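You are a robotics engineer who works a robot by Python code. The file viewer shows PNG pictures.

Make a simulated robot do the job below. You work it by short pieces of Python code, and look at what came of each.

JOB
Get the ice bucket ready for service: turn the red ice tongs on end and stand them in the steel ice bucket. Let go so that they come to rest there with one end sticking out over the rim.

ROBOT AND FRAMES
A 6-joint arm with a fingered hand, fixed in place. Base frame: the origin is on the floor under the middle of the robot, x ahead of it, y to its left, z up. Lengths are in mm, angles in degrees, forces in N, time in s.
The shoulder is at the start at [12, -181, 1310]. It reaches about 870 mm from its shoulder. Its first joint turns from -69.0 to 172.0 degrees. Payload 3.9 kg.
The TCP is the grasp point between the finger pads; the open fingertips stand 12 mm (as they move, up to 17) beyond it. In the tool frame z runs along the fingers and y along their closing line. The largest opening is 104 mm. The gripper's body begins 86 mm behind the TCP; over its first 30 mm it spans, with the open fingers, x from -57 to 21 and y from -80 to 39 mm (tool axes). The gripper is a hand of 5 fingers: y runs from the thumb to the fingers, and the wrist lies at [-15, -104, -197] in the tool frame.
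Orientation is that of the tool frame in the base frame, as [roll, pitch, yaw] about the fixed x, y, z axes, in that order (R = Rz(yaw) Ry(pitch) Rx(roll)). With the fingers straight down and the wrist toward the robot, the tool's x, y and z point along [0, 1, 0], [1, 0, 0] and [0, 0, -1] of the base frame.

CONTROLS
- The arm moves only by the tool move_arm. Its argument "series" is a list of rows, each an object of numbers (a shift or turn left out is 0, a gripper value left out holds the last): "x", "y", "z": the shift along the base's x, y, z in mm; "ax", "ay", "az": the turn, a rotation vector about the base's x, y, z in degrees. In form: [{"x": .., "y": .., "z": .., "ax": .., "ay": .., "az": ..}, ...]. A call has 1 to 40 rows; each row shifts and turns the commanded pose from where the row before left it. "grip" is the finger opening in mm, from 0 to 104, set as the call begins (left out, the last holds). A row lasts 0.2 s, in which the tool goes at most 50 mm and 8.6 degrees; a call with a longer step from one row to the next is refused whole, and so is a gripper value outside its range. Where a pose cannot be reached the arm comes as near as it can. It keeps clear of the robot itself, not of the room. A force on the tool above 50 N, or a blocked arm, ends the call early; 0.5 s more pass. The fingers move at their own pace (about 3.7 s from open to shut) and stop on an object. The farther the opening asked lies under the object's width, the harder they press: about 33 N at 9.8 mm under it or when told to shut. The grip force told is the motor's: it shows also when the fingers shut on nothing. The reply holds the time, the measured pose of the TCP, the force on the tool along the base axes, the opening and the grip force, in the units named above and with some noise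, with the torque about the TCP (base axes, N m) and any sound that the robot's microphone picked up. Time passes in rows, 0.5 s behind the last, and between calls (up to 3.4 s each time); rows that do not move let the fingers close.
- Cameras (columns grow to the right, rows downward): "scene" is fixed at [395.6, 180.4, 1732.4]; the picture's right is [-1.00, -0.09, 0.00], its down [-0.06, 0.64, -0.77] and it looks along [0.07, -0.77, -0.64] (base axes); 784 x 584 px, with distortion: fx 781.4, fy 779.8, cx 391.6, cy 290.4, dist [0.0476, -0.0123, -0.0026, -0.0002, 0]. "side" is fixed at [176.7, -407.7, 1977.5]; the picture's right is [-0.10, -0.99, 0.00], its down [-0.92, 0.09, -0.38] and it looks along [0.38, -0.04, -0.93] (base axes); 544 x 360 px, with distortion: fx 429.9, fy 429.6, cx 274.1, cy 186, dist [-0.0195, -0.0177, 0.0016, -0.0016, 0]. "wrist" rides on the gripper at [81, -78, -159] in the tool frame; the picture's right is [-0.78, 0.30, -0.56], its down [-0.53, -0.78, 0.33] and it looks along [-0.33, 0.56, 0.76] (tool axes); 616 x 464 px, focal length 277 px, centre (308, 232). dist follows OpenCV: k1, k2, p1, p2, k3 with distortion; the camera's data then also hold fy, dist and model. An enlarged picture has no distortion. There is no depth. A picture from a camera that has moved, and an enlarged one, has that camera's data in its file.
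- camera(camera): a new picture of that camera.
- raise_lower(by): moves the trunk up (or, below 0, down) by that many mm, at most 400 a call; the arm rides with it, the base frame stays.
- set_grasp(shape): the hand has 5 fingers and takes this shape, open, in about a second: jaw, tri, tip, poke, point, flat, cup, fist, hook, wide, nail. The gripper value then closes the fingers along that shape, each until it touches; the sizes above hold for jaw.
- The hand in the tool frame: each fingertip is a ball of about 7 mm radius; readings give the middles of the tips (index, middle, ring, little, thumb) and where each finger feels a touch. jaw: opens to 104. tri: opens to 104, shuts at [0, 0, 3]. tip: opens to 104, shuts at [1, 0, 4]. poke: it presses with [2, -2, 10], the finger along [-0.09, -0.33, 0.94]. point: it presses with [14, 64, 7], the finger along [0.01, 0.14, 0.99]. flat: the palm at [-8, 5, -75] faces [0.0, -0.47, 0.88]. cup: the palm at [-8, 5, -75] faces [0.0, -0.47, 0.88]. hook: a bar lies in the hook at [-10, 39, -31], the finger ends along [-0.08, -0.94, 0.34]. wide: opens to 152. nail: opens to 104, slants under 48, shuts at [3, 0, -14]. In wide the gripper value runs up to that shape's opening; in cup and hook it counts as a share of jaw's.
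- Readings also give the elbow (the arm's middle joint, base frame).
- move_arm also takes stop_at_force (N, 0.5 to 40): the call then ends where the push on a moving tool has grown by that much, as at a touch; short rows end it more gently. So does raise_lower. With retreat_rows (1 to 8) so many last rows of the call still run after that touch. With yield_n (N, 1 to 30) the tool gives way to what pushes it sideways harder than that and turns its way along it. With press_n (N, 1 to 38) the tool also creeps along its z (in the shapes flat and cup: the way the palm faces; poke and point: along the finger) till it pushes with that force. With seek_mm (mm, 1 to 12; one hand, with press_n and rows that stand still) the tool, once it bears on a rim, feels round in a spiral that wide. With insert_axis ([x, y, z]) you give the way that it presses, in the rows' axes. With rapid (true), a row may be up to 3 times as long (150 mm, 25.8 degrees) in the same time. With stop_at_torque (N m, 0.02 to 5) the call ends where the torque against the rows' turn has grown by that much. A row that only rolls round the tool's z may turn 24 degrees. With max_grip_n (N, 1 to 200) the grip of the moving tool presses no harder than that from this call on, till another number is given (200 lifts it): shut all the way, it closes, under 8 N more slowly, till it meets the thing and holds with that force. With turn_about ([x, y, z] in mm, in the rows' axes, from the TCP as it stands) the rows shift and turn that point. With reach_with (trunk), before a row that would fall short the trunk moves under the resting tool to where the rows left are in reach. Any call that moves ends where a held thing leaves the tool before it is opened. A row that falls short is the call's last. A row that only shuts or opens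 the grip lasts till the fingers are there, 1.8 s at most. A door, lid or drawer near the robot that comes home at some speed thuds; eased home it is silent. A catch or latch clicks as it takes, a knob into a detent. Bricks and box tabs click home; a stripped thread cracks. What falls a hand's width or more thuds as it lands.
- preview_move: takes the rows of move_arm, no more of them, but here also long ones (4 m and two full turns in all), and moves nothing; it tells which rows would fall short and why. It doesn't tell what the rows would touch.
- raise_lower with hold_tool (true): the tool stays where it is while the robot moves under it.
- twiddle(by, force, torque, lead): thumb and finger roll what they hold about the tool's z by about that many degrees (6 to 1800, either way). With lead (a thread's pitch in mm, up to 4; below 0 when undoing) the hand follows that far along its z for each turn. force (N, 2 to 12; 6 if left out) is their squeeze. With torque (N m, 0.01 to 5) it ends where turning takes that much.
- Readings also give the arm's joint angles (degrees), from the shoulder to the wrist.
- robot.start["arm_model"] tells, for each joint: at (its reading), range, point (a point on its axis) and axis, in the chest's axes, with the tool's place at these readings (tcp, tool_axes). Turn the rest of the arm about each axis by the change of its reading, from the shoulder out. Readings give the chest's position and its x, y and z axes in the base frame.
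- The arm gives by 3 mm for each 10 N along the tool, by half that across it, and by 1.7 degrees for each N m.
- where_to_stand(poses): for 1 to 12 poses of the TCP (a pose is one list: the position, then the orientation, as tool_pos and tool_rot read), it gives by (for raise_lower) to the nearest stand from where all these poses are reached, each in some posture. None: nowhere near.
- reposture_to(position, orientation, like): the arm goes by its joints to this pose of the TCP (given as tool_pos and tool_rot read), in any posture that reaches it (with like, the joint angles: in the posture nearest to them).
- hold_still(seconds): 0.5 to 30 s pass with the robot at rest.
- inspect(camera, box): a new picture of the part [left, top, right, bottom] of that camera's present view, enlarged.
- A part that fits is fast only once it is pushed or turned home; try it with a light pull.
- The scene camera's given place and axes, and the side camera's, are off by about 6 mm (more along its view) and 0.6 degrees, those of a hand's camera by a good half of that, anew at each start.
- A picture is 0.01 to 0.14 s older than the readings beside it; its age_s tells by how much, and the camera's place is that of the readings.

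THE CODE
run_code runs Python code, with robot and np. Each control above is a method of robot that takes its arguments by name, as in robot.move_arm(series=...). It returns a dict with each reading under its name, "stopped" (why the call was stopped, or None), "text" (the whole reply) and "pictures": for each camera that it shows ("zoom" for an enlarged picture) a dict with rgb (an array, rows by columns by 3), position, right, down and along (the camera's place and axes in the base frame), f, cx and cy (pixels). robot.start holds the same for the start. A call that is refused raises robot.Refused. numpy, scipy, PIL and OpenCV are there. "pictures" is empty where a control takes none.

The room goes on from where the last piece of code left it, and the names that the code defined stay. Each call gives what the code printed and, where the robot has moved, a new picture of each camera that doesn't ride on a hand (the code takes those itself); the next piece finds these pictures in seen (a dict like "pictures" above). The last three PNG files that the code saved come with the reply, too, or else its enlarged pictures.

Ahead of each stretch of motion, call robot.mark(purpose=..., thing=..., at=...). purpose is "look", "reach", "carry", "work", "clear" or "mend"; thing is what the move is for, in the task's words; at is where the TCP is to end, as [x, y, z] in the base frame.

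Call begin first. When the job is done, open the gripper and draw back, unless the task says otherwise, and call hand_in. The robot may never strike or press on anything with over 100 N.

Request:
begin()

```text
The code runs in /workdir/runs/start0.
t: 0.0
tool_pos: [215.3, -275.6, 1323.1]
tool_rot: [179.9, -0.1, 90.2]
force: [-0.5, -0.1, -0.2]
ft_torque: [-0.03, -0.01, 0.01]
width: 103.8
gripper_force: 0.1
shape: jaw
fingertips: [[6.1, 57.8, 3.0], [-10.7, 59.3, 3.8], [-27.4, 58.5, 0.7], [-42.6, 56.7, -18.7], [-0.3, -58.7, 1.5]]
joint angles: [60.4, 91.0, 0.0, 132.8, -73.3, 106.1, -135.2]
elbow: [20.5, -510.4, 1337.3]
trunk travel left (down, up): [-412.0, 45.0]
chest position: [-29.4, -4.3, 1309.5]
chest axes: [[1.0, 0.0004, -0.0058], [-0.0004, 1.0, 0.0036], [0.0058, -0.0036, 1.0]]
at 0 s; pictures: scene, side
```

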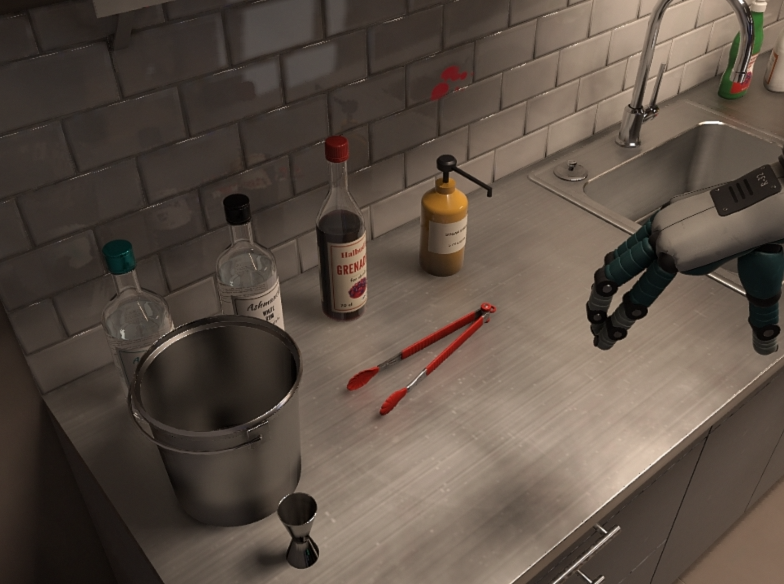

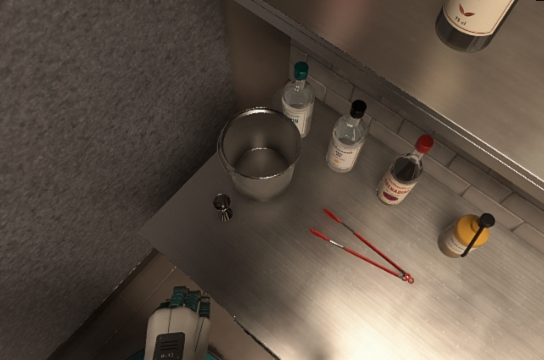

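```python
import pprint
for k,v in robot.start.items():
    if k not in ('pictures',): pprint.pprint((k,v))
print(robot.start['pictures'].keys())
for c,p in robot.start['pictures'].items():
    print(c,{k:(v if k!='rgb' else v.shape) for k,v in p.items()})
from PIL import Image
z1=robot.inspect(camera='scene',box=[330,280,520,430])
z2=robot.inspect(camera='side',box=[295,190,430,300])
for z in (z1,z2):
    p=z['pictures']['zoom']; print({k:(v if k!='rgb' else v.shape) for k,v in p.items()})
```

```text
('stopped', None)
('text',
 't: 0.0\n'
 'tool_pos: [215.3, -275.6, 1323.1]\n'
 'tool_rot: [179.9, -0.1, 90.2]\n'
 'force: [-0.5, -0.1, -0.2]\n'
 'ft_torque: [-0.03, -0.01, 0.01]\n'
 'width: 103.8\n'
 'gripper_force: 0.1\n'
 'shape: jaw\n'
 'fingertips: [[6.1, 57.8, 3.0], [-10.7, 59.3, 3.8], [-27.4, 58.5, 0.7], '
 '[-42.6, 56.7, -18.7], [-0.3, -58.7, 1.5]]\n'
 'joint angles: [60.4, 91.0, 0.0, 132.8, -73.3, 106.1, -135.2]\n'
 'elbow: [20.5, -510.4, 1337.3]\n'
 'trunk travel left (down, up): [-412.0, 45.0]\n'
 'chest position: [-29.4, -4.3, 1309.5]\n'
 'chest axes: [[1.0, 0.0004, -0.0058], [-0.0004, 1.0, 0.0036], [0.0058, '
 '-0.0036, 1.0]]')
('t', 0.0)
('tool_pos', [215.3, -275.6, 1323.1])
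('tool_rot', [179.9, -0.1, 90.2])
('force', [-0.5, -0.1, -0.2])
('ft_torque', [-0.03, -0.01, 0.01])
('width', 103.8)
('gripper_force', 0.1)
('shape', 'jaw')
('fingertips',
 [[6.1, 57.8, 3.0],
  [-10.7, 59.3, 3.8],
  [-27.4, 58.5, 0.7],
  [-42.6, 56.7, -18.7],
  [-0.3, -58.7, 1.5]])
('joint angles', [60.4, 91.0, 0.0, 132.8, -73.3, 106.1, -135.2])
('elbow', [20.5, -510.4, 1337.3])
('trunk travel left (down, up)', [-412.0, 45.0])
('chest position', [-29.4, -4.3, 1309.5])
('chest axes',
 [[1.0, 0.0004, -0.0058], [-0.0004, 1.0, 0.0036], [0.0058, -0.0036, 1.0]])
('arm_model',
 {'at': [60.37, 91.03, 0.0, 132.76, -73.31, 106.06, -135.25],
  'axis': [[0.0, -1.0, 0.0036],
           [-0.4948, -0.0032, -0.869],
           [0.0, 0.0, 0.0],
           [-0.8689, 0.0198, 0.4947],
           [0.3739, 0.6811, 0.6295],
           [-0.5602, 0.7068, -0.4319],
           [0.6068, -0.0047, -0.7948]],
  'point': [[40.7, -106.8, 1.5],
            [40.7, -176.5, 1.7],
            [39.1, -275.8, 3.0],
            [50.3, -507.3, 31.8],
            [96.2, -463.1, 110.8],
            [138.7, -279.1, 213.8],
            [172.1, -279.4, 170.1]],
  'range': [[-66.0, 170.0],
            [-23.0, 147.0],
            [0.0, 0.0],
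            [2.0, 144.0],
            [-164.0, 164.0],
            [-115.0, 115.0],
            [-172.0, 172.0]],
  'slides': [False, False, False, False, False, False, False],
  'tcp': [244.4, -265.3, 17.1],
  'tool_axes': [[-0.0009, 1.0, -0.0066],
                [1.0, 0.0009, 0.0063],
                [0.0063, -0.0066, -1.0]]})
dict_keys(['scene', 'wrist', 'side'])
scene {'position': array([ 395.6,  180.4, 1732.4]), 'right': array([-0.9957, -0.093 ,  0.    ]), 'down': array([-0.0593,  0.6353, -0.77  ]), 'along': array([ 0.0716, -0.7667, -0.638 ]), 'f': 781.4, 'cx': 391.6, 'cy': 290.4, 'fy': 779.8, 'dist': array([ 0.0476, -0.0123, -0.0026, -0.0002,  0.    ]), 'model': 'radial', 'age_s': 0.041, 'rgb': (584, 784, 3)}
wrist {'position': array([ 135.6, -192.7, 1479.7]), 'right': array([ 0.2963, -0.7758,  0.5571]), 'down': array([-0.7754, -0.5359, -0.334 ]), 'along': array([ 0.5576, -0.333 , -0.7604]), 'f': 276.9, 'cx': 308.0, 'cy': 232.0, 'age_s': 0.049, 'rgb': (464, 616, 3)}
side {'position': array([ 176.7, -407.7, 1977.5]), 'right': array([-0.1003, -0.995 ,  0.    ]), 'down': array([-0.9214,  0.0929, -0.3774]), 'along': array([ 0.3755, -0.0379, -0.926 ]), 'f': 429.9, 'cx': 274.1, 'cy': 186.0, 'fy': 429.6, 'dist': array([-0.0195, -0.0177,  0.0016, -0.0016,  0.    ]), 'model': 'radial', 'age_s': 0.053, 'rgb': (360, 544, 3)}
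{'position': array([ 395.6,  180.4, 1732.4]), 'right': array([-0.9957, -0.093 ,  0.    ]), 'down': array([-0.0593,  0.6353, -0.77  ]), 'along': array([ 0.0716, -0.7667, -0.638 ]), 'f': 3041.3, 'cx': 262.3, 'cy': 40.4, 'age_s': 0.041, 'rgb': (585, 784, 3)}
{'position': array([ 176.7, -407.7, 1977.5]), 'right': array([-0.1003, -0.995 ,  0.    ]), 'down': array([-0.9214,  0.0929, -0.3774]), 'along': array([ 0.3755, -0.0379, -0.926 ]), 'f': 1392.6, 'cx': -15.9, 'cy': -12.7, 'age_s': 0.053, 'rgb': (358, 544, 3)}
at 0 s; pictures: 002_zoom.png, 003_zoom.png
```

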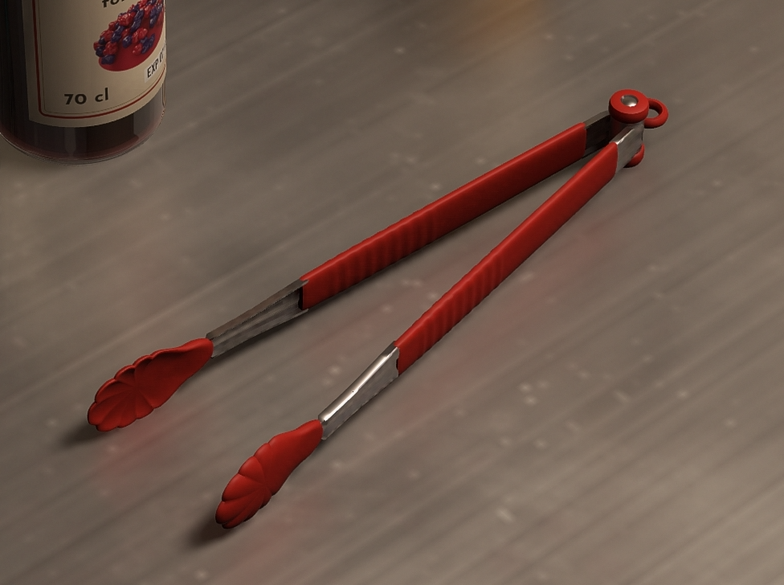

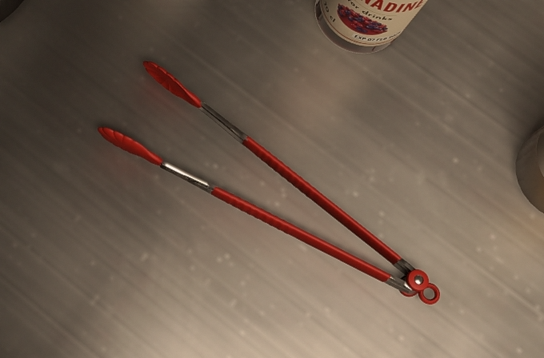

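```python
import cv2
Z1=z1['pictures']['zoom'];Z2=z2['pictures']['zoom']
Z3=robot.inspect(camera='scene',box=[80,290,380,580])['pictures']['zoom']
Z4=robot.inspect(camera='side',box=[190,95,330,230])['pictures']['zoom']
Image.fromarray(Z3['rgb']).save('z3.png');Image.fromarray(Z4['rgb']).resize((Z4['rgb'].shape[1]*2,Z4['rgb'].shape[0]*2),Image.LANCZOS).save('z4.png')
W0=robot.start['pictures']['wrist']
Image.fromarray(W0['rgb']).resize((1232,928),Image.LANCZOS).save('w0.png')
def ray(p,u,v):
    f=p['f'];fy=p.get('fy',f)
    if 'dist' in p:
        K=np.array([[f,0,p['cx']],[0,fy,p['cy']],[0,0,1.]])
        x,y=cv2.undistortPoints(np.array([[[u,v]]],float),K,np.array(p['dist'],float))[0,0]
    else: x,y=(u-p['cx'])/f,(v-p['cy'])/fy
    d=x*np.array(p['right'])+y*np.array(p['down'])+np.array(p['along'])
    return np.array(p['position'],float),d/np.linalg.norm(d)
def tri(*obs):
    A=np.zeros((3,3));b=np.zeros(3);rs=[]
    for p,u,v in obs:
        o,d=ray(p,u,v);M=np.eye(3)-np.outer(d,d);A+=M;b+=M@o;rs.append((o,M))
    X=np.linalg.solve(A,b)
    return X,[float(np.linalg.norm(M@(X-o))) for o,M in rs]
def proj(p,X):
    X=np.atleast_2d(X)-p['position']
    c=np.stack([X@p['right'],X@p['down'],X@p['along']],1)
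    f=p['f'];fy=p.get('fy',f)
    K=np.array([[f,0,p['cx']],[0,fy,p['cy']],[0,0,1.]])
    return cv2.projectPoints(c,np.zeros(3),np.zeros(3),K,np.array(p.get('dist',np.zeros(5)),float))[0][:,0]
def onz(p,u,v,z):
    o,d=ray(p,u,v);return o+d*(z-o[2])/d[2]
np.set_printoptions(precision=1,suppress=True)
for n,a,b in [('rivet',(629,101),(418.5,280.5)),('tipfar',(90,418),(144,63)),('tipnear',(218,520),(99,129)),('farneck',(211,340),(202,104)),('nearneck',(321,421),(163,163)),('farsleeve',(305,282),(246,140)),('nearsleeve',(396,346),(214,189)),('farsl2',(584,124),(399,260)),('nearsl2',(615,143),(390,277))]:
    print(n,tri((Z1,*a),(Z2,*b)))
print(Z3['rgb'].shape,Z4['rgb'].shape)
```

```text
rivet (array([ 333.6, -747.8,  939.2]), [1.8440619082741923, 1.844061908274212])
tipfar (array([ 527.5, -571.8,  923.3]), [1.1698026933467693, 1.1698026933466732])
tipnear (array([ 476.7, -528.9,  922.2]), [0.7795602749686886, 0.779560274968595])
farneck (array([ 487.8, -611.8,  926.9]), [1.0207926949965604, 1.0207926949962807])
nearneck (array([ 443.7, -574.1,  927.5]), [1.2750682585393176, 1.2750682585392843])
farsleeve (array([ 454.6, -640.4,  931.8]), [1.6249916077575446, 1.6249916077576358])
nearsleeve (array([ 418.5, -609.2,  932.6]), [1.589908850709454, 1.589908850709407])
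farsl2 (array([ 351. , -738.3,  933.7]), [1.9049136291140607, 1.9049136291139335])
nearsl2 (array([ 338.9, -729.1,  933. ]), [1.5414825290664933, 1.5414825290663328])
(585, 784, 3) (358, 544, 3)
at 0 s; pictures: z3.png, z4.png, w0.png
```

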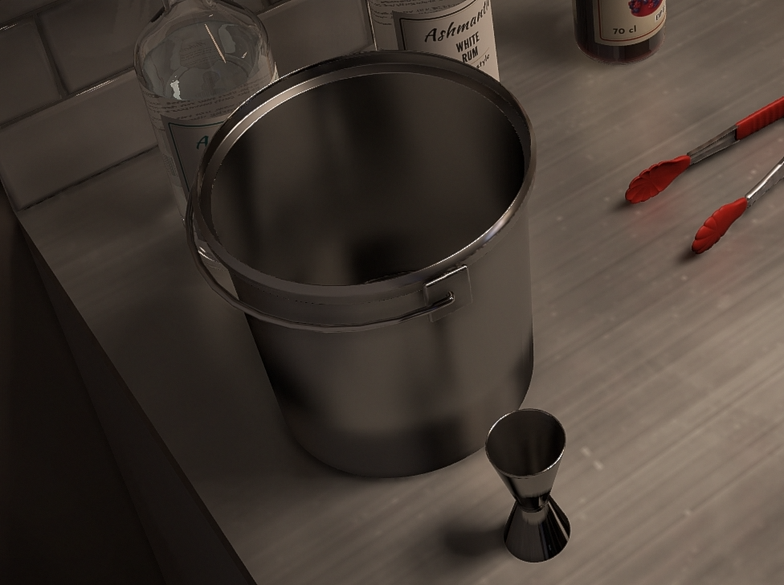

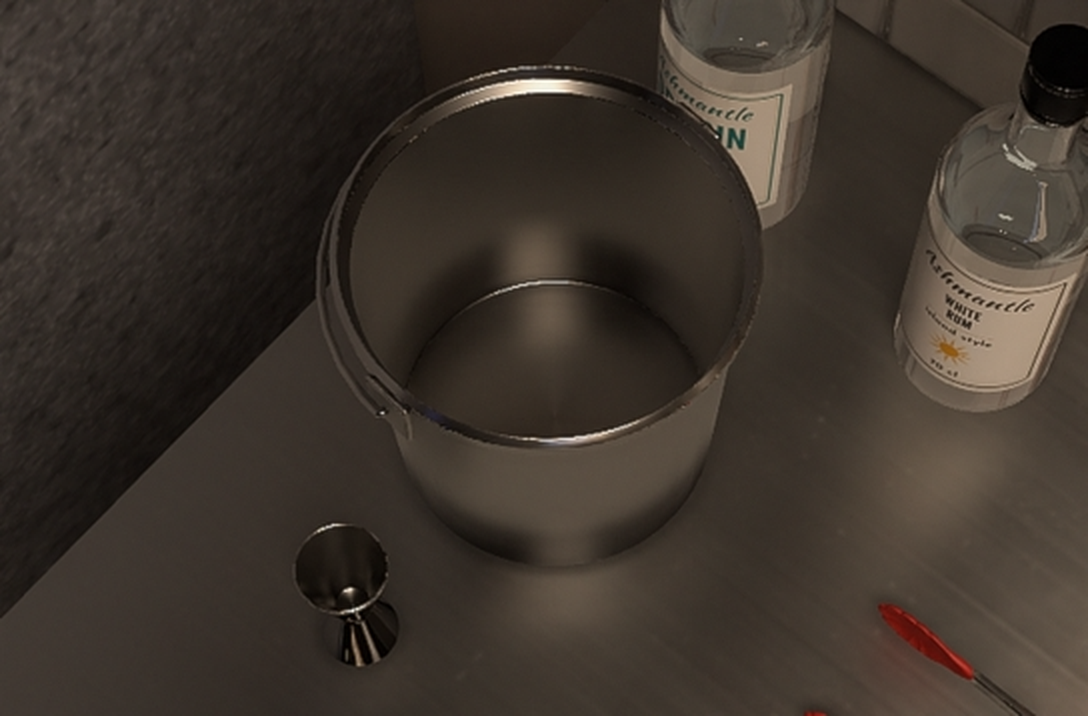

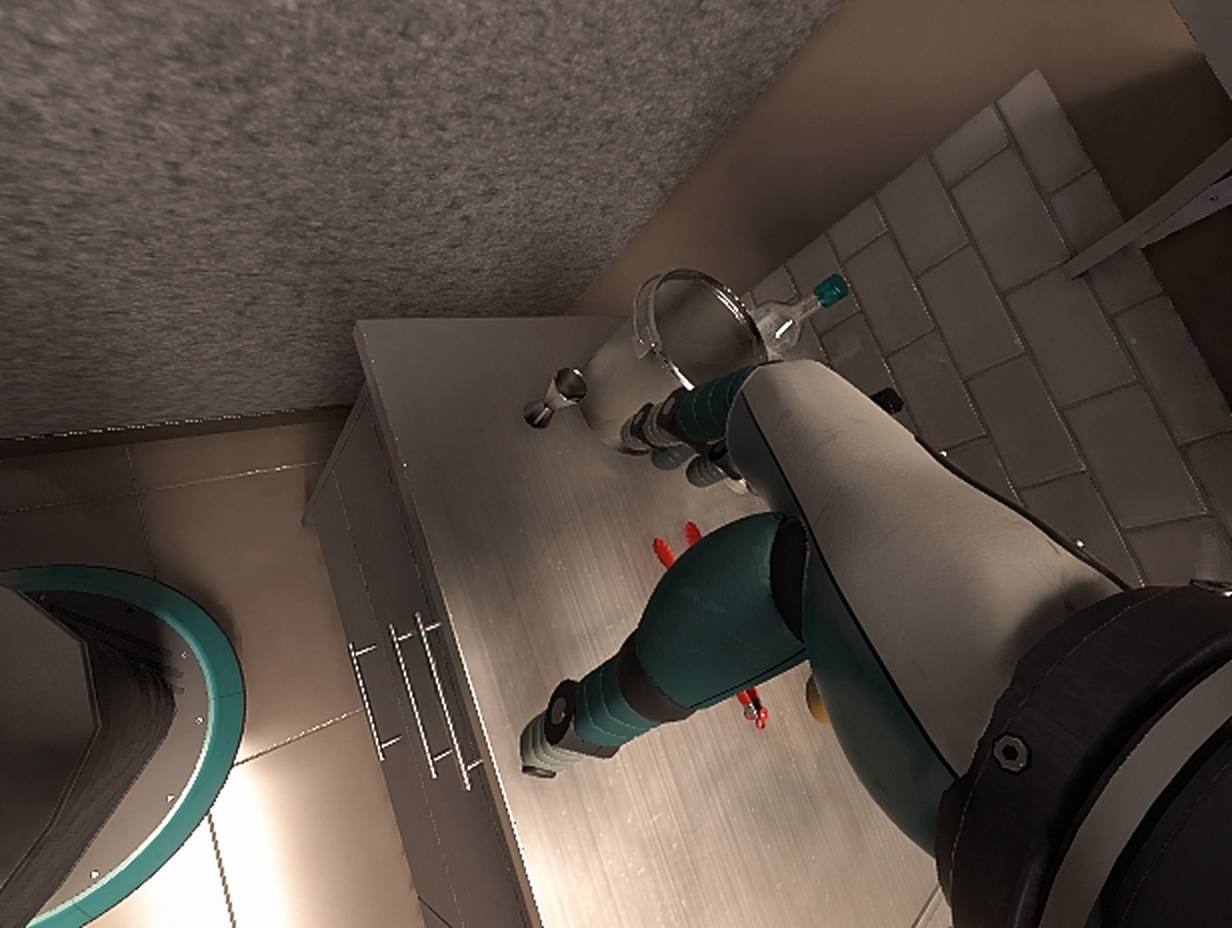

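```python
from scipy.optimize import least_squares
S=robot.start['pictures']['scene'];D=robot.start['pictures']['side']
rim3=[(195,200),(205,150),(250,95),(320,58),(390,49),(460,60),(515,97),(536,150),(525,200),(480,250),(400,285),(330,294),(260,283),(215,250)]
rim4=[(540,65),(640,80),(720,130),(763,250),(735,350),(660,420),(550,449),(450,430),(370,360),(338,260),(360,170),(440,92)]
def res(x):
    r=[]
    for u,v in rim3: r.append(np.linalg.norm(onz(Z3,u,v,x[2])[:2]-x[:2])-x[3])
    for u,v in rim4: r.append(np.linalg.norm(onz(Z4,u/2,v/2,x[2])[:2]-x[:2])-x[3])
    return r
s=least_squares(res,[650,-430,1100,90]);print(s.x,np.array(s.fun))
bot3=[(300,447),(340,470),(390,477),(440,470),(480,450),(522,408)]
bot4=[(440,520),(490,556),(560,568),(630,552),(690,495)]
def res2(x):
    r=[]
    for u,v in bot3: r.append(np.linalg.norm(onz(Z3,u,v,x[0])[:2]-s.x[:2])-x[1])
    for u,v in bot4: r.append(np.linalg.norm(onz(Z4,u/2,v/2,x[0])[:2]-s.x[:2])-x[1])
    return r
s2=least_squares(res2,[910,80]);print(s2.x,np.array(s2.fun))
for n,a,b in [('gin',(117,247),(301,66)),('rum',(236,201),(359,105)),('gren',(336,141),(425,141)),('pump',(446,160),(487,219)),('spout',(490,190),(464,256)),('jig',(297,507),(221,202))]:
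    print(n,tri((S,*a),(D,*b)))
print('gin w',tri((S,117,247),(D,301,66),(W0,842/2,284/2)))
print('jig w',tri((S,297,507),(D,221,202),(W0,571/2,385/2)))
print('rivet w',tri((Z1,629,101),(Z2,418.5,280.5),(W0,762/2,714/2)))
print('corner',tri((D,139,233),(W0,357/2,321/2)))
A=robot.inspect(camera='scene',box=[0,0,300,200])
B=robot.inspect(camera='side',box=[220,0,544,230])
```

```text
[ 648.7 -425.7 1094.8   95.1] [ 0.1  0.1  1.7  3.5  1.2  0.2 -1.2 -1.1  0.3  0.9 -0.4  0.4  2.4  1.3
 -2.  -1.5  0.2 -2.4 -1.2  0.1  1.   1.7 -0.7 -1.9 -1.6 -1.4]
[908.9  81.4] [ 1.8  0.5 -0.6  0.1 -0.5 -0.3  0.9  1.5  0.2 -0.3 -3.3]
gin (array([ 785.9, -530.5, 1181.6]), [0.3491268803015413, 0.3491268803017773])
rum (array([ 672.2, -643.7, 1179.6]), [0.6483436023635804, 0.6483436023632944])
gren (array([ 556.7, -753. , 1211.5]), [1.8098365600278237, 1.8098365600280137])
pump (array([ 408.8, -885.8, 1113.5]), [1.8834931632080776, 1.8834931632079939])
spout (array([ 339.2, -820.5, 1103.6]), [3.1448834626577673, 3.1448834626576936])
jig (array([ 544.9, -316.2, 1001.9]), [1.162640315811985, 1.162640315812068])
gin w (array([ 785.8, -528.3, 1182.6]), [0.9149868126422683, 2.2654364627833514, 3.013185369777521])
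jig w (array([ 544.9, -316.2,  999.9]), [2.0264022510813646, 0.6217235822070188, 1.4513531003418472])
rivet w (array([ 335. , -746.1,  939.6]), [1.3967486928888295, 3.353794387988482, 3.413953002204477])
corner (array([517.6, -89.8, 902.3]), [1.0311154612884241, 1.0311154612883977])
at 0 s; pictures: 006_zoom.png, 007_zoom.png
```

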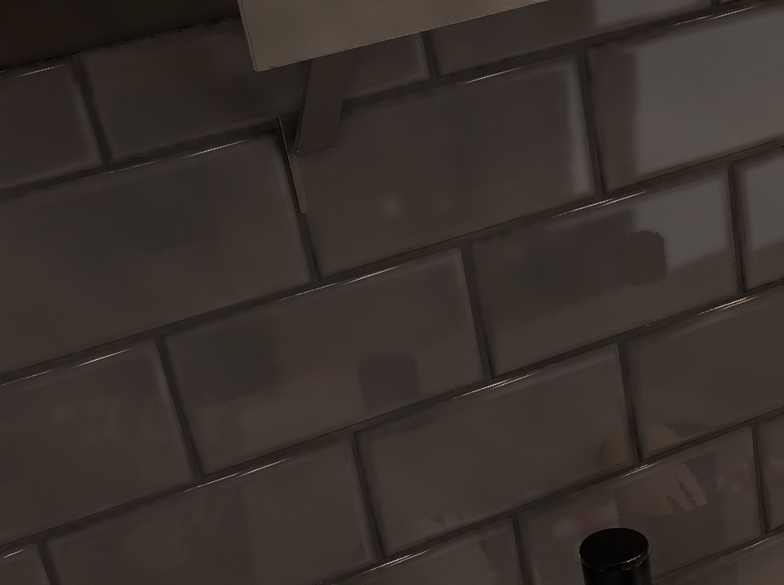

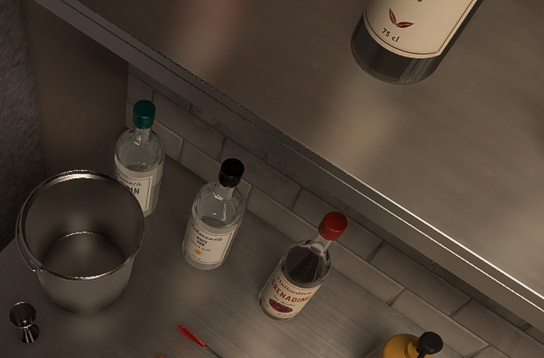

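```python
ZA=A['pictures']['zoom'];ZB=B['pictures']['zoom']
def plane(p,a,b):
    o,d1=ray(p,*a);o,d2=ray(p,*b);n=np.cross(d1,d2);n/=np.linalg.norm(n);return o,n
def hit(p,a,pl):
    o,d=ray(p,*a);return o+d*((pl[0]-o)@pl[1])/(d@pl[1])
pl=plane(ZB,(34,0),(544,331))
print('shelf',hit(ZA,(255,70),pl),hit(ZA,(545,0),pl))
print(tri((ZA,255,70),(W0,1070/2,277/2)))
zc=907
print('counter back', onz(S,43,397,zc),onz(S,530,172,zc))
print('counter front',onz(S,515,583,zc),onz(S,784,357,zc), onz(D,139,233,zc),onz(D,278,359,zc))
print('counter left',onz(S,163,583,zc),onz(D,215,155,zc))
w=robot.inspect(camera='wrist',box=[416,20,616,200])
Image.fromarray(np.clip((D['rgb']/255.)**0.6*255,0,255).astype(np.uint8)).resize((1360,900),Image.LANCZOS).save('d.png')
Image.fromarray(np.clip((S['rgb']/255.)**0.6*255,0,255).astype(np.uint8)).resize((1176,876),Image.LANCZOS).save('s.png')
Image.fromarray(np.clip((w['pictures']['zoom']['rgb']/255.)**0.6*255,0,255).astype(np.uint8)).save('w.png')
```

```text
shelf [ 671.3 -387.  1510.1] [ 604.5 -453.7 1509.4]
(array([ 838.7, -721.5, 1364.9]), [13.386451796096624, 13.386451796096802])
counter back [ 955.4 -529.9  907. ] [  244.9 -1210.9   907. ]
counter front [ 300.2 -304.6  907. ] [-106.8 -709.8  907. ] [515.7 -92.2 907. ] [ 179.5 -417.4  907. ]
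counter left [ 697.5 -268.3  907. ] [ 719.6 -297.9  907. ]
at 0 s; pictures: d.png, s.png, w.png
```

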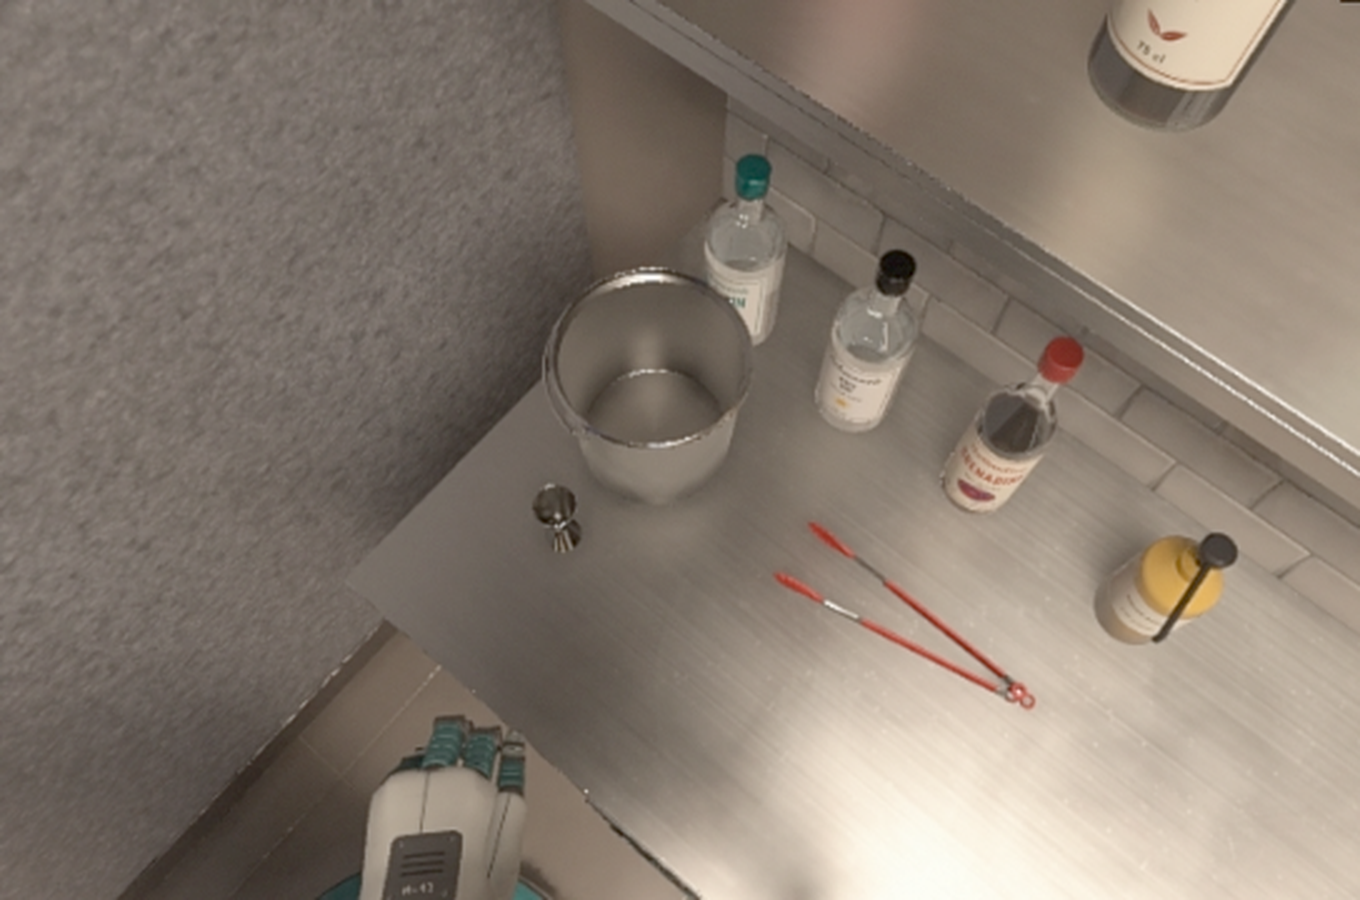

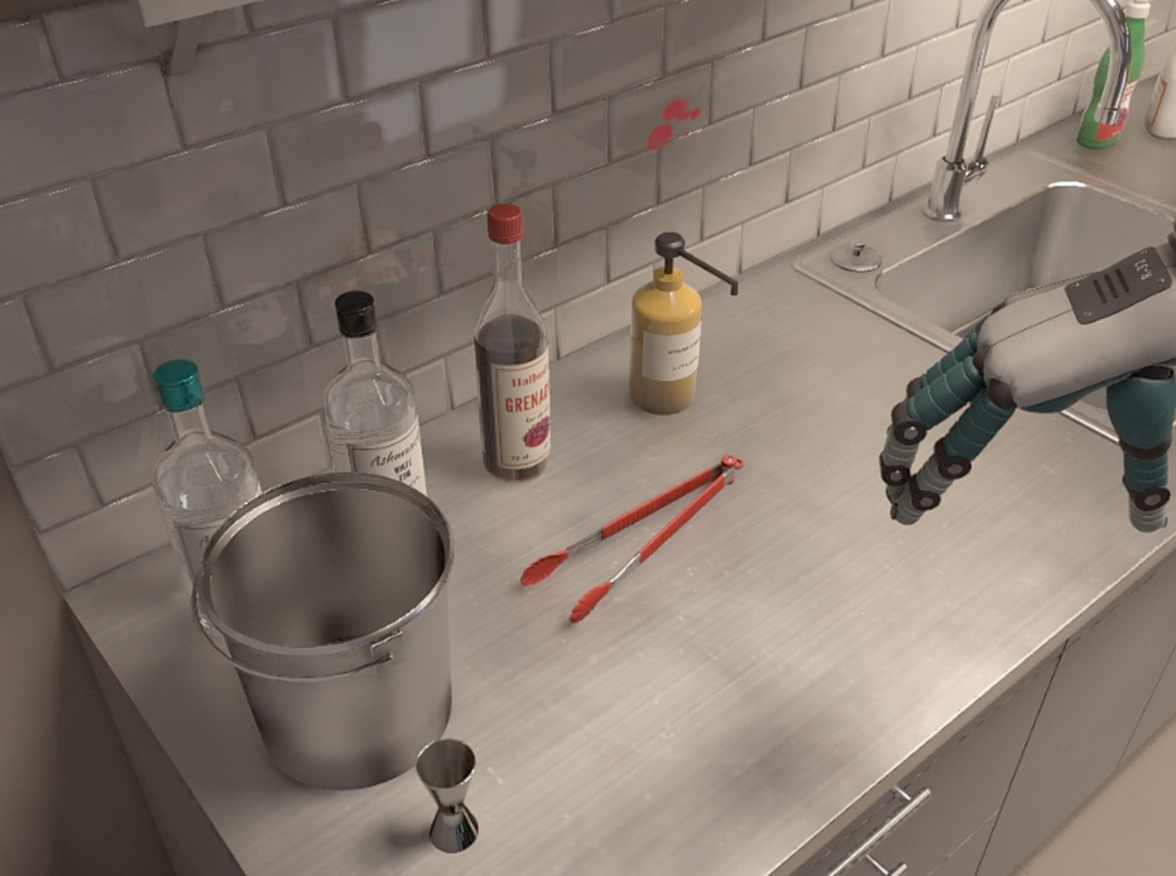

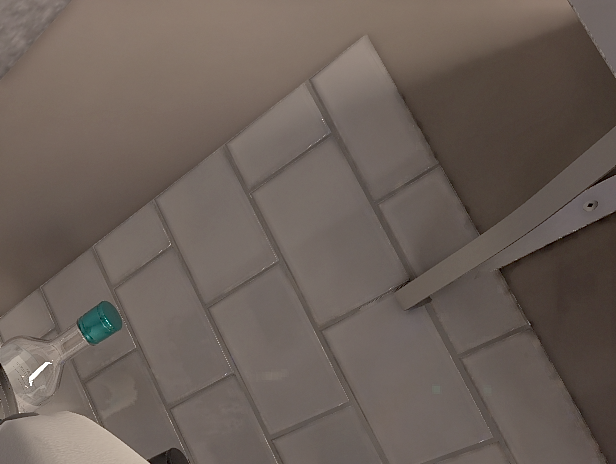

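```python
from scipy.spatial.transform import Rotation as Rot, Slerp
AM=robot.start['arm_model']
CP=np.array(robot.start['chest position']);CA=np.array(robot.start['chest axes']).T
def fk(q):
    R=np.eye(3);t=np.zeros(3);pts=[]
    for i in range(7):
        a=np.array(AM['axis'][i]);p=np.array(AM['point'][i]);pts.append(CP+CA@(R@p+t))
        if np.linalg.norm(a)<.5: continue
        Ri=Rot.from_rotvec(a/np.linalg.norm(a)*np.radians(q[i]-AM['at'][i])).as_matrix()
        t=R@(p-Ri@p)+t;R=R@Ri
    return CP+CA@(R@np.array(AM['tcp'])+t),CA@R@np.array(AM['tool_axes']).T,pts
idx=[0,1,3,4,5,6];lo=np.array(AM['range'])[idx,0];hi=np.array(AM['range'])[idx,1]
def ik(P,R,q0):
    def f(x):
        q=np.zeros(7);q[idx]=x;p,r,_=fk(q)
        return np.r_[p-P,300*Rot.from_matrix(r@R.T).as_rotvec()]
    s=least_squares(f,np.clip(np.array(q0)[idx],lo+.01,hi-.01),bounds=(lo,hi))
    q=np.zeros(7);q[idx]=s.x;return q,np.linalg.norm(s.fun)
def RM(r): return Rot.from_euler('xyz',r,degrees=True).as_matrix()
def rpy(R): return Rot.from_matrix(R).as_euler('xyz',degrees=True)
up=np.array([0,0,1.])
riv=np.array([334,-747.5,923]);tipm=np.array([502.1,-550.3,923]);u=(tipm-riv)/np.linalg.norm(tipm-riv)
def Rgrasp(u,th):
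    th=np.radians(th);x=np.cos(th)*u+np.sin(th)*up;z=np.sin(th)*u-np.cos(th)*up
    return np.stack([x,np.cross(z,x),z],1)
def Rplace(a,p):
    a,p=np.radians([a,p]);h=np.array([np.cos(a),np.sin(a),0])
    z=np.cos(p)*h-np.sin(p)*up;x=-np.cos(p)*up-np.sin(p)*h
    return np.stack([x,np.cross(z,x),z],1)
def track(poses,q,n=12):
    out=[]
    for (P0,R0),(P1,R1) in zip(poses[:-1],poses[1:]):
        sl=Slerp([0,1],Rot.from_matrix([R0,R1]))
        for t in np.linspace(0,1,n+1)[1:]:
            q,e=ik(P0+(P1-P0)*t,sl(t).as_matrix(),q);out.append(np.r_[q,e])
    return np.array(out)
P0=np.array(robot.start['tool_pos']);R0=RM(robot.start['tool_rot']);q0=robot.start['joint angles']
G=riv+50*u;RG=Rgrasp(u,12)
o=track([(P0,R0),(G+[0,0,70],RG),(G,RG)],q0,6);print(o)
qg=o[-1,:7]
C=np.array([648.7,-425.7,1095])
for a in (-90,-70,-50,-30,-10):
  for p in (-5,12,30):
    RP=Rplace(a,p)
    o=track([(G,RG),(G+[0,0,150],RG),(C+[0,0,240],RP),(C+[0,0,25],RP)],qg,8)
    print(a,p,o[15],o[-1],o[:,7].max().round(1))
```

```text
[[  49.9   88.6    0.   127.7  -86.7  108.6 -137.    64.3]
 [  32.5   92.1    0.   116.1  -96.6   98.3 -142.5  110.4]
 [  16.5   91.8    0.    93.8  -99.1   83.7 -155.2  130.7]
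 [   1.5   89.9    0.    69.7  -89.    65.2 -172.   115.8]
 [ -11.8   88.4    0.    60.9  -82.8   47.3 -172.    76.5]
 [ -18.4   84.5    0.    54.8  -79.1   34.6 -172.    35.2]
 [ -19.5   83.8    0.    55.2  -79.1   32.9 -172.    34.1]
 [ -20.3   82.9    0.    55.6  -79.4   31.4 -172.    33.3]
 [ -20.6   81.7    0.    55.8  -80.2   30.2 -172.    32.9]
 [ -20.3   80.4    0.    55.8  -81.6   29.4 -172.    33.1]
 [ -19.4   78.7    0.    55.7  -83.4   29.  -172.    33.8]
 [ -18.1   76.9    0.    55.3  -85.7   28.8 -172.    35. ]]
-90 -5 [ -26.8  147.     0.   104.2 -164.    58.3 -132.5  172.7] [ -46.8  147.     0.   101.3 -164.    62.3 -118.3  197.6] 197.6
-90 12 [ -22.7  147.     0.    82.1 -110.5   28.8 -167.7  162.6] [ -45.5  147.     0.   100.  -163.9   52.2 -106.6  176.3] 176.3
-90 30 [ -24.9  147.     0.    77.2  -90.2   26.6 -172.   126.8] [ -49.6  147.     0.    66.5  -81.9   16.8 -172.   137.6] 137.6
-70 -5 [ -21.2  147.     0.   104.2 -164.    43.8 -134.2  122.2] [ -40.5  147.     0.   102.6 -164.    50.3 -123.2  173.1] 173.1
-70 12 [ -22.7  147.     0.    81.9 -112.7   15.6 -172.   108.2] [ -48.2  147.     0.    68.4 -103.9    5.8 -172.   156.7] 156.7
-70 30 [ -24.1  147.     0.    81.   -99.1   14.9 -172.    76. ] [ -49.   147.     0.    69.8  -92.8    4.7 -172.    93.8] 93.8
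-50 -5 [ -16.5  147.     0.   102.1 -164.    27.3 -137.2  104.9] [ -34.5  147.     0.   102.5 -164.    35.4 -130.2  182.8] 182.8
-50 12 [ -18.9  147.     0.    97.2 -164.    17.7 -127.6   67. ] [ -36.   147.     0.    98.5 -164.    25.7 -122.4  133.4] 133.4
-50 30 [ -25.2  147.     0.    81.6 -107.9    2.2 -172.    37.1] [ -50.4  147.     0.    69.3 -103.2   -8.5 -172.    55.7] 55.7
-30 -5 [   2.9  113.1    0.   104.6 -164.     4.2 -172.   103.9] [  -9.2  105.2    0.   104.8 -164.     5.4 -172.   173.4] 173.4
-30 12 [ -27.2  145.3    0.    74.7 -124.7  -17.  -172.    34.4] [ -58.9  147.     0.    53.4 -114.4  -30.7 -172.   112.2] 112.2
-30 30 [ -27.5  147.     0.    74.1 -144.1  -21.2 -142.8   14.4] [ -54.   145.6    0.    64.2 -113.7  -26.1 -172.    33.9] 46.3
-10 -5 [   2.   111.1    0.    95.9 -164.   -18.7 -172.   105.5] [ -10.5  104.4    0.    96.5 -164.   -16.9 -172.   178.9] 178.9
-10 12 [ -34.4  141.2    0.    60.4 -129.6  -45.9 -172.    25.8] [ -66.   143.6    0.    39.8 -117.   -57.2 -172.    97.6] 97.6
-10 30 [ -36.9  145.9    0.    54.9 -141.8  -50.8 -149.7    0. ] [ -62.2  143.5    0.    49.7 -121.   -51.7 -172.    20.7] 70.6
at 0 s; pictures: none, as the robot has not moved
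```

```python
rng=np.random.default_rng(0)
def allik(P,R):
    sols=[];best=1e9
    for s1,s2 in ((0,40),(-20,75),(-30,120)):
        for w in ((-90,40,-140),(90,-40,20),(-90,40,120),(-90,-40,-120),(90,40,0),(0,40,100),(0,-40,100),(150,40,-60),(-150,40,-60)):
            q,e=ik(P,R,[s1,s2,0,70,*w]);best=min(best,e)
            if e<1 and not any(np.abs(q-s).max()<3 for s in sols): sols.append(q)
    return sols,best
import time;t=time.time()
for th in (-15,0,12,25):
    s,b=allik(G,Rgrasp(u,th));print('grasp',th,round(b,1));[print('   ',x) for x in s]
print(time.time()-t)
for a in (-70,-45,-20,5,30):
  for p in (10,30):
    s,b=allik(C+[0,0,25]-50*np.array([np.cos(np.radians(a)),np.sin(np.radians(a)),0]),Rplace(a,p));print('place',a,p,round(b,1));[print('   ',x) for x in s]
```

```text
grasp -15 0.0
    [   0.7   70.8    0.    59.1 -132.1   47.9 -162.4]
    [ -2.3  60.9   0.   75.2  28.5 -55.7  35.7]
    [ -65.5  112.5    0.    56.2  -77.3   13.5 -146.1]
    [-62.  105.9   0.   76.7  35.8 -21.9  95.6]
grasp 0 0.0
    [-12.2  70.3   0.   74.3  51.4 -40.7  38.3]
    [-59.5 100.4   0.   72.5  40.5  -6.7  93.4]
    [-64.1 101.4   0.   61.8  -6.8   4.9 143.1]
grasp 12 0.0
    [-15.7  74.4   0.   70.1  75.3 -31.3  27.8]
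    [ -5.9  69.8   0.   43.2 -77.   36.5 164.2]
    [-64.3 100.9   0.   68.2  57.    8.4  86.2]
grasp 25 0.0
    [ -8.7  73.1   0.   59.1 104.6 -34.1   2.6]
    [  1.5  64.8   0.   31.4 -60.9  44.2 147.8]
2.778195858001709
place -70 10 0.0
    [ 29.    2.    0.   84.5 -47.4 -44.4 -39.2]
place -70 30 0.0
    [ 36.    4.2   0.   88.8 -25.4 -64.2 -44.6]
place -45 10 0.0
    [ 18.   18.1   0.  104.1   0.8 -40.8 -67.2]
    [  18.2   41.6    0.    99.9 -161.2   36.1  119.2]
    [-57.1 139.2   0.   98.  -28.  -56.8  85.8]
place -45 30 0.0
    [ 26.7  22.2   0.  104.6  14.8 -64.1 -61.3]
    [  27.4   42.5    0.    94.  -144.1   53.9  116.8]
    [-48.3 136.8   0.   95.2 -29.3 -29.8  97. ]
place -20 10 0.0
    [ 13.   47.5   0.   82.5 -77.1  27.7  39.5]
    [ 10.3  46.7   0.  105.7  60.7 -28.9 -94.2]
    [-51.1 133.7   0.  105.5 121.5  52.5 -87.4]
    [-53.7 128.7   0.   82.3 -81.7 -46.5 120. ]
place -20 30 0.0
    [ 21.9  46.1   0.  102.6  62.6 -54.4 -82.1]
    [ 24.6  49.9   0.   78.8 -96.4  49.8  70.4]
    [-43.2 132.6   0.  103.2 110.6  28.3 -63.8]
    [ -46.2  134.3    0.    79.3 -108.1  -30.2  161.9]
place 5 10 0.0
    [ 28.3  46.    0.   55.1 -60.   67.3  11.5]
    [  25.    54.9    0.    78.4  119.4  -57.7 -147.2]
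    [-62.3 126.3   0.   79.6  72.7  65.4 -52.3]
    [ -66.   132.7    0.    54.1 -108.7  -72.7  151.1]
place 5 30 0.0
    [ 39.9  46.5   0.   50.7 -81.8  79.   34.2]
    [  36.1   50.1    0.    77.5   97.1  -74.7 -121.3]
    [-56.9 126.7   0.   74.6  52.1  55.5 -22.1]
place 30 10 22.9
place 30 30 21.6
at 0 s; pictures: none, as the robot has not moved
```

```python
qg,e=ik(G,RG,[-15.7,74.4,0,70.1,75.3,-31.3,27.8])
PRE=G-85*RG[:,2]
qp,e=ik(PRE,RG,qg);print(PRE,rpy(RG),qp,e)
e1=np.array([0.715,0.699,0]);e2=np.array([0.699,-0.715,0])
for t in np.linspace(0,1,11):
    q=np.array(q0)*(1-t)+qp*t;p,R,pts=fk(q)
    d=(PRE-P0)/np.linalg.norm(PRE-P0);off=np.linalg.norm(np.cross(p-P0,d))
    print(round(t,1),p,'depth',round(p@e2),'off',round(off),'cam',p+R@[81,-78,-159],'wrist',pts[5],'elbow',pts[3],R[:,2]*10)
print(track([(PRE,RG),(G,RG)],qp,4))
for a in (-45,-35,-20):
    RP=Rplace(a,20)
    print(a);print(track([(G,RG),(G+[0,0,100],RG),(C+[-30,20,240],RP),(C+[-40,30,25],Rplace(a,30))],qg,6))
print(robot.where_to_stand(poses=[list(G)+list(rpy(RG)),list(C+[-40,30,25])+list(rpy(Rplace(-35,30))),list(C+[-30,20,240])+list(rpy(Rplace(-35,20)))])['text'])
```

```text
[ 355.  -722.9 1006.1] [180.  -12.   49.6] [-29.7  94.7   0.   65.4 113.4 -27.8  12.4] 21.244725921613913
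0.0 [ 215.  -269.5 1324.1] depth 343 off 3 cam [ 136.9 -188.1 1482.8] wrist [ 110.5 -284.  1521.4] elbow [  21.4 -511.7 1339.1] [  0.  -0. -10.]
0.1 [ 204.5 -200.7 1356.4] depth 286 off 19 cam [ 172.1 -212.7 1548. ] wrist [ 146.4 -315.8 1539.2] elbow [  24.2 -511.7 1338.5] [-2.3  5.  -8.4]
0.2 [ 216.6 -165.  1432.8] depth 269 off 47 cam [ 238.2 -273.1 1593.4] wrist [ 190.6 -356.1 1546.2] elbow [  27.  -511.6 1337.8] [-3.5  8.7 -3.6]
0.3 [ 272.3 -183.1 1521.4] depth 321 off 149 cam [ 319.2 -358.8 1591.1] wrist [ 238.3 -403.6 1537.8] elbow [  29.9 -511.5 1336.8] [-2.1  9.5  2.5]
0.4 [ 366.4 -259.2 1577.5] depth 441 off 272 cam [ 387. -448. 1534.] wrist [ 283.  -456.2 1511.9] elbow [  33.  -511.4 1335.5] [1.6 7.  6.9]
0.5 [ 469.5 -378.5 1567.4] depth 599 off 367 cam [ 420.6 -518.4 1441. ] wrist [ 317.9 -510.8 1469.5] elbow [  36.1 -511.3 1333.9] [6.  2.4 7.6]
0.6 [ 543.6 -512.3 1485.5] depth 746 off 399 cam [ 418.1 -559.5 1344.4] wrist [ 337.9 -564.3 1414.7] elbow [  39.3 -511.2 1331.8] [ 8.7 -2.4  4.3]
0.7 [ 563.2 -629.4 1354.2] depth 844 off 355 cam [ 395.6 -577.3 1269.8] wrist [ 340.  -613.6 1353.4] elbow [  42.4 -511.1 1329.3] [ 8.5 -5.2 -1.2]
0.8 [ 526.1 -707.5 1209.9] depth 874 off 253 cam [ 372.  -589.2 1224.2] wrist [ 324.5 -656.2 1292.4] elbow [  45.4 -511.  1326.3] [ 5.9 -5.  -6.3]
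0.9 [ 451.4 -740.  1085.8] depth 845 off 126 cam [ 355.3 -612.6 1197.4] wrist [ 294.3 -690.7 1237.2] elbow [  48.3 -510.8 1322.8] [ 2.9 -2.1 -9.3]
1.0 [ 367.  -735.4  999.8] depth 782 off 9 cam [ 339.3 -654.7 1174.9] wrist [ 254.2 -716.9 1192.2] elbow [  50.8 -510.6 1318.7] [ 1.2  1.9 -9.8]
[[-33.4  94.4   0.   67.8 111.3 -23.1  16.   14.8]
 [-35.2  92.7   0.   70.7 103.2 -19.4  23.3   7.3]
 [-27.8  84.5   0.   72.6  85.5 -23.3  31.3   0. ]
 [-15.7  74.4   0.   70.1  75.3 -31.3  27.8   0. ]]
-45
[[-23.7  81.2   0.   72.7  80.7 -26.3  31.8   0. ]
 [-34.3  90.6   0.   73.1  93.1 -19.1  31.5   4. ]
 [-31.8  91.3   0.   71.9  97.1 -22.3  27.4  10.7]
 [-28.8  91.7   0.   70.7  99.3 -25.8  24.5  16.7]
 [-25.5  91.8   0.   69.6 100.  -29.6  22.6  22. ]
 [-21.9  91.8   0.   68.8  99.7 -33.5  21.5  26.5]
 [ -8.5  86.    0.   84.5  64.3 -43.5  33.6  43. ]
 [ -1.9  82.6   0.   98.8  44.6 -51.8  33.6  34.3]
 [  2.7  80.    0.  109.1  34.5 -55.2  24.4   9.7]
 [-13.1 104.4   0.  111.5  24.4 -39.   41.8   0. ]
 [-19.2 121.1   0.  108.3  12.8 -29.9  51.2   0. ]
 [-22.5 134.6   0.  100.8  -1.9 -19.9  60.9   0. ]
 [-25.7 133.4   0.  101.3  -6.6 -21.6  65.4   0. ]
 [-29.4 132.6   0.  101.2 -11.6 -23.2  70.6   0. ]
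 [-33.4 132.5   0.  100.6 -16.6 -24.7  76.5   0. ]
 [-37.9 132.9   0.   99.4 -21.4 -26.2  82.8   0. ]
 [-42.6 133.8   0.   97.8 -26.  -27.7  89.4   0. ]
 [-47.7 135.2   0.   95.7 -29.9 -29.5  96.    0. ]]
-35
[[ -23.7   81.2    0.    72.7   80.7  -26.3   31.8    0. ]
 [ -34.3   90.6    0.    73.1   93.1  -19.1   31.5    4. ]
 [ -31.8   91.3    0.    71.9   97.1  -22.3   27.4   10.7]
 [ -28.8   91.7    0.    70.7   99.3  -25.8   24.5   16.7]
 [ -25.5   91.8    0.    69.6  100.   -29.6   22.6   22. ]
 [ -21.9   91.8    0.    68.8   99.7  -33.5   21.5   26.5]
 [  -9.    86.4    0.    83.6   66.7  -41.1   30.9   45.9]
 [  -2.7   83.2    0.    97.3   47.   -47.1   30.7   41.6]
 [   1.9   80.9    0.   107.3   37.2  -49.    21.1   21.6]
 [  -5.9   93.9    0.   111.6   29.2  -36.    24.4    0. ]
 [ -16.4  114.     0.   106.     8.7  -19.8   45.1    0. ]
 [ -20.9  142.2    0.    86.5 -103.7   -6.3  167.3    0. ]
 [ -23.8  137.9    0.    87.7  -87.8   -7.5  147.9    0. ]
 [ -27.4  134.5    0.    89.1  -74.5   -9.9  132.     0. ]
 [ -31.6  132.9    0.    90.   -67.5  -12.9  124.     0. ]
 [ -36.2  132.6    0.    90.   -64.8  -16.1  121.7    0. ]
 [ -41.1  133.1    0.    89.4  -63.8  -19.5  122.     0. ]
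 [ -46.4  134.3    0.    88.   -63.5  -22.8  123.7    0. ]]
-20
[[-23.7  81.2   0.   72.7  80.7 -26.3  31.8   0. ]
 [-34.3  90.6   0.   73.1  93.1 -19.1  31.5   4. ]
 [-31.8  91.3   0.   71.9  97.1 -22.3  27.4  10.7]
 [-28.8  91.7   0.   70.7  99.3 -25.8  24.5  16.7]
 [-25.5  91.8   0.   69.6 100.  -29.6  22.6  22. ]
 [-21.9  91.8   0.   68.8  99.7 -33.5  21.5  26.5]
 [-10.   87.1   0.   82.1  71.7 -37.3  26.   49.7]
 [ -3.9  84.3   0.   94.6  52.9 -39.4  24.5  51.5]
 [  0.5  82.8   0.  103.6  44.6 -38.3  13.9  37.1]
 [  4.6  82.7   0.  109.5  46.4 -33.8  -4.7  11.4]
 [-13.5 106.5   0.  100.1   4.8  -1.7  38.2   0.8]
 [-18.6 132.5   0.  103.5  96.1  13.7 -48.5   0. ]
 [-21.5 132.5   0.  104.7 103.2  15.2 -55.6   0. ]
 [-25.  132.6   0.  105.4 107.9  17.4 -60.3   0. ]
 [-29.1 132.9   0.  105.6 110.8  20.  -63.1   0. ]
 [-33.8 133.6   0.  105.3 112.6  23.1 -64.5   0. ]
 [-38.9 134.7   0.  104.5 113.6  26.6 -64.8   0. ]
 [-44.5 136.2   0.  103.2 114.3  30.3 -64.2   0. ]]
by: 0.0
at 0 s; pictures: scene, side
```

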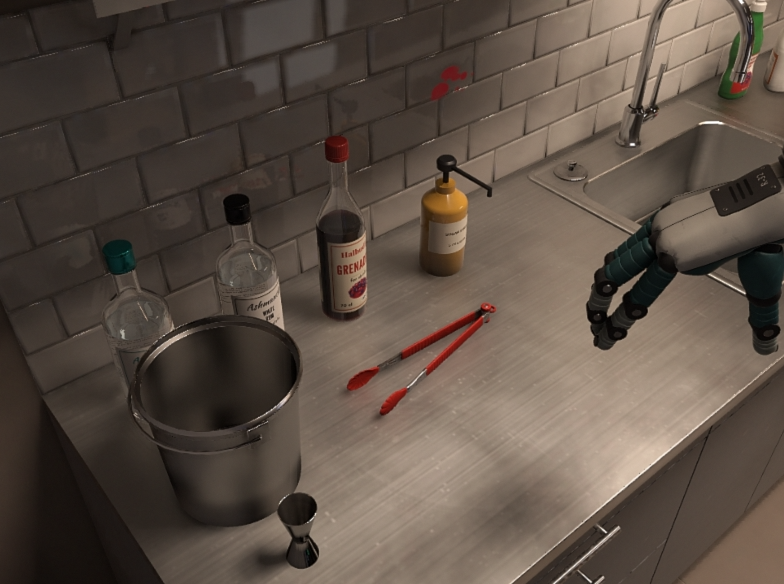

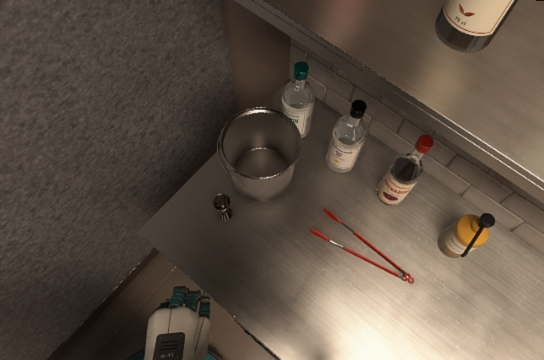

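```python
AX=[np.array(a)/max(np.linalg.norm(a),1e-9) for a in AM['axis']];PT=[np.array(p) for p in AM['point']]
KS=[np.array([[0,-a[2],a[1]],[a[2],0,-a[0]],[-a[1],a[0],0]]) for a in AX];K2=[k@k for k in KS]
AT=np.array(AM['at']);TC=np.array(AM['tcp']);TA=Rot.from_matrix(np.array(AM['tool_axes']).T).as_matrix();I3=np.eye(3)
CA=Rot.from_matrix(CA).as_matrix()
def fkj(q,h=0):
    R=CA.copy();t=CP+[0,0,h];pts=[];axs=[]
    for i in range(7):
        pts.append(R@PT[i]+t);axs.append(R@AX[i])
        if i==2: continue
        an=np.radians(q[i]-AT[i]);Ri=I3+np.sin(an)*KS[i]+(1-np.cos(an))*K2[i]
        t=R@(PT[i]-Ri@PT[i])+t;R=R@Ri
    p=R@TC+t;pts=np.array(pts);axs=np.array(axs)
    J=np.vstack([np.cross(axs[idx],p-pts[idx]).T,300*axs[idx].T])
    return p,R@TA,pts,J
def rv(R):
    return cv2.Rodrigues(R)[0][:,0]
def ik2(P,R,q0,h=0):
    def full(x):
        q=np.zeros(7);q[idx]=x;return q
    def f(x):
        p,r,_,J=fkj(full(x),h);return np.r_[p-P,300*rv(r@R.T)]
    s=least_squares(f,np.clip(np.array(q0,float)[idx],lo+.01,hi-.01),jac=lambda x:fkj(full(x),h)[3]*np.pi/180,bounds=(lo,hi),max_nfev=40)
    return full(s.x),np.linalg.norm(s.fun)
def negik(P,R,h):
    sols=[]
    for s1,s2 in ((10,55),(-40,120)):
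        for w in ((-90,40,-150),(-140,40,-140),(-90,-30,-150),(-140,-30,-140)):
            q,e=ik2(P,R,[s1,s2,0,65,*w],h)
            if e<1 and q[4]+q[6]<-130 and not any(np.abs(q-s).max()<3 for s in sols): sols.append(q)
    return sols
t=time.time()
for h in (45,0,-150,-350):
  for th in (-10,0,12,25):
    for ro in (-15,0,15):
        R=Rot.from_rotvec(u*np.radians(ro)).as_matrix()@Rgrasp(u,th)
        for x in negik(G,R,h): print('G',h,th,ro,x)
print(time.time()-t)
for h in (45,0,-150,-300):
  for a in (-70,-45,-20,5,30):
    for p in (10,25,40):
        for x in negik(C+[0,0,25]-50*np.array([np.cos(np.radians(a)),np.sin(np.radians(a)),0]),Rplace(a,p),h): print('P',h,a,p,x)
print(time.time()-t)
```

```text
G 45 -10 -15 [ -11.7   69.6    0.    63.8 -148.6   27.5 -134.7]
G 45 -10 0 [   3.5   64.9    0.    50.2 -127.6   40.9 -170.8]
G 45 0 -15 [ -15.2   68.8    0.    54.9 -112.7   13.6 -163.3]
G 0 -10 -15 [ -21.3   81.2    0.    70.2 -144.8   28.6 -122.9]
G 0 -10 0 [  -1.7   72.     0.    56.5 -122.7   43.8 -165.8]
G 0 -10 0 [ -64.6  108.2    0.    56.2  -59.5   10.4 -164.6]
G 0 0 -15 [ -29.5   83.6    0.    62.9 -119.2   11.7 -136.3]
G 0 12 -15 [ -66.   103.6    0.    54.7 -108.2  -18.6 -104.8]
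3.107194423675537
P 0 -20 40 [ -46.   139.4    0.    75.9 -125.6  -30.  -170.8]
P 0 5 40 [ -60.6  140.3    0.    48.7 -134.8  -67.3 -168.7]
P -150 -20 25 [ -24.2  135.9    0.    85.3 -133.2  -21.8 -172. ]
P -150 -20 40 [ -27.6  143.6    0.    78.4 -153.   -31.2 -137.3]
P -150 5 25 [ -38.8  135.8    0.    58.4 -139.1  -63.8 -171. ]
P -150 5 40 [ -44.   142.2    0.    47.8 -146.2  -72.2 -151.9]
P -300 -20 25 [ -14.7  146.4    0.    77.7 -154.8  -29.8 -137.7]
P -300 5 10 [ -27.1  136.7    0.    55.4 -135.9  -65.5 -171.1]
P -300 5 25 [ -32.4  142.8    0.    43.9 -143.3  -74.1 -151.6]
6.293077230453491
at 0 s; pictures: none, as the robot has not moved
```

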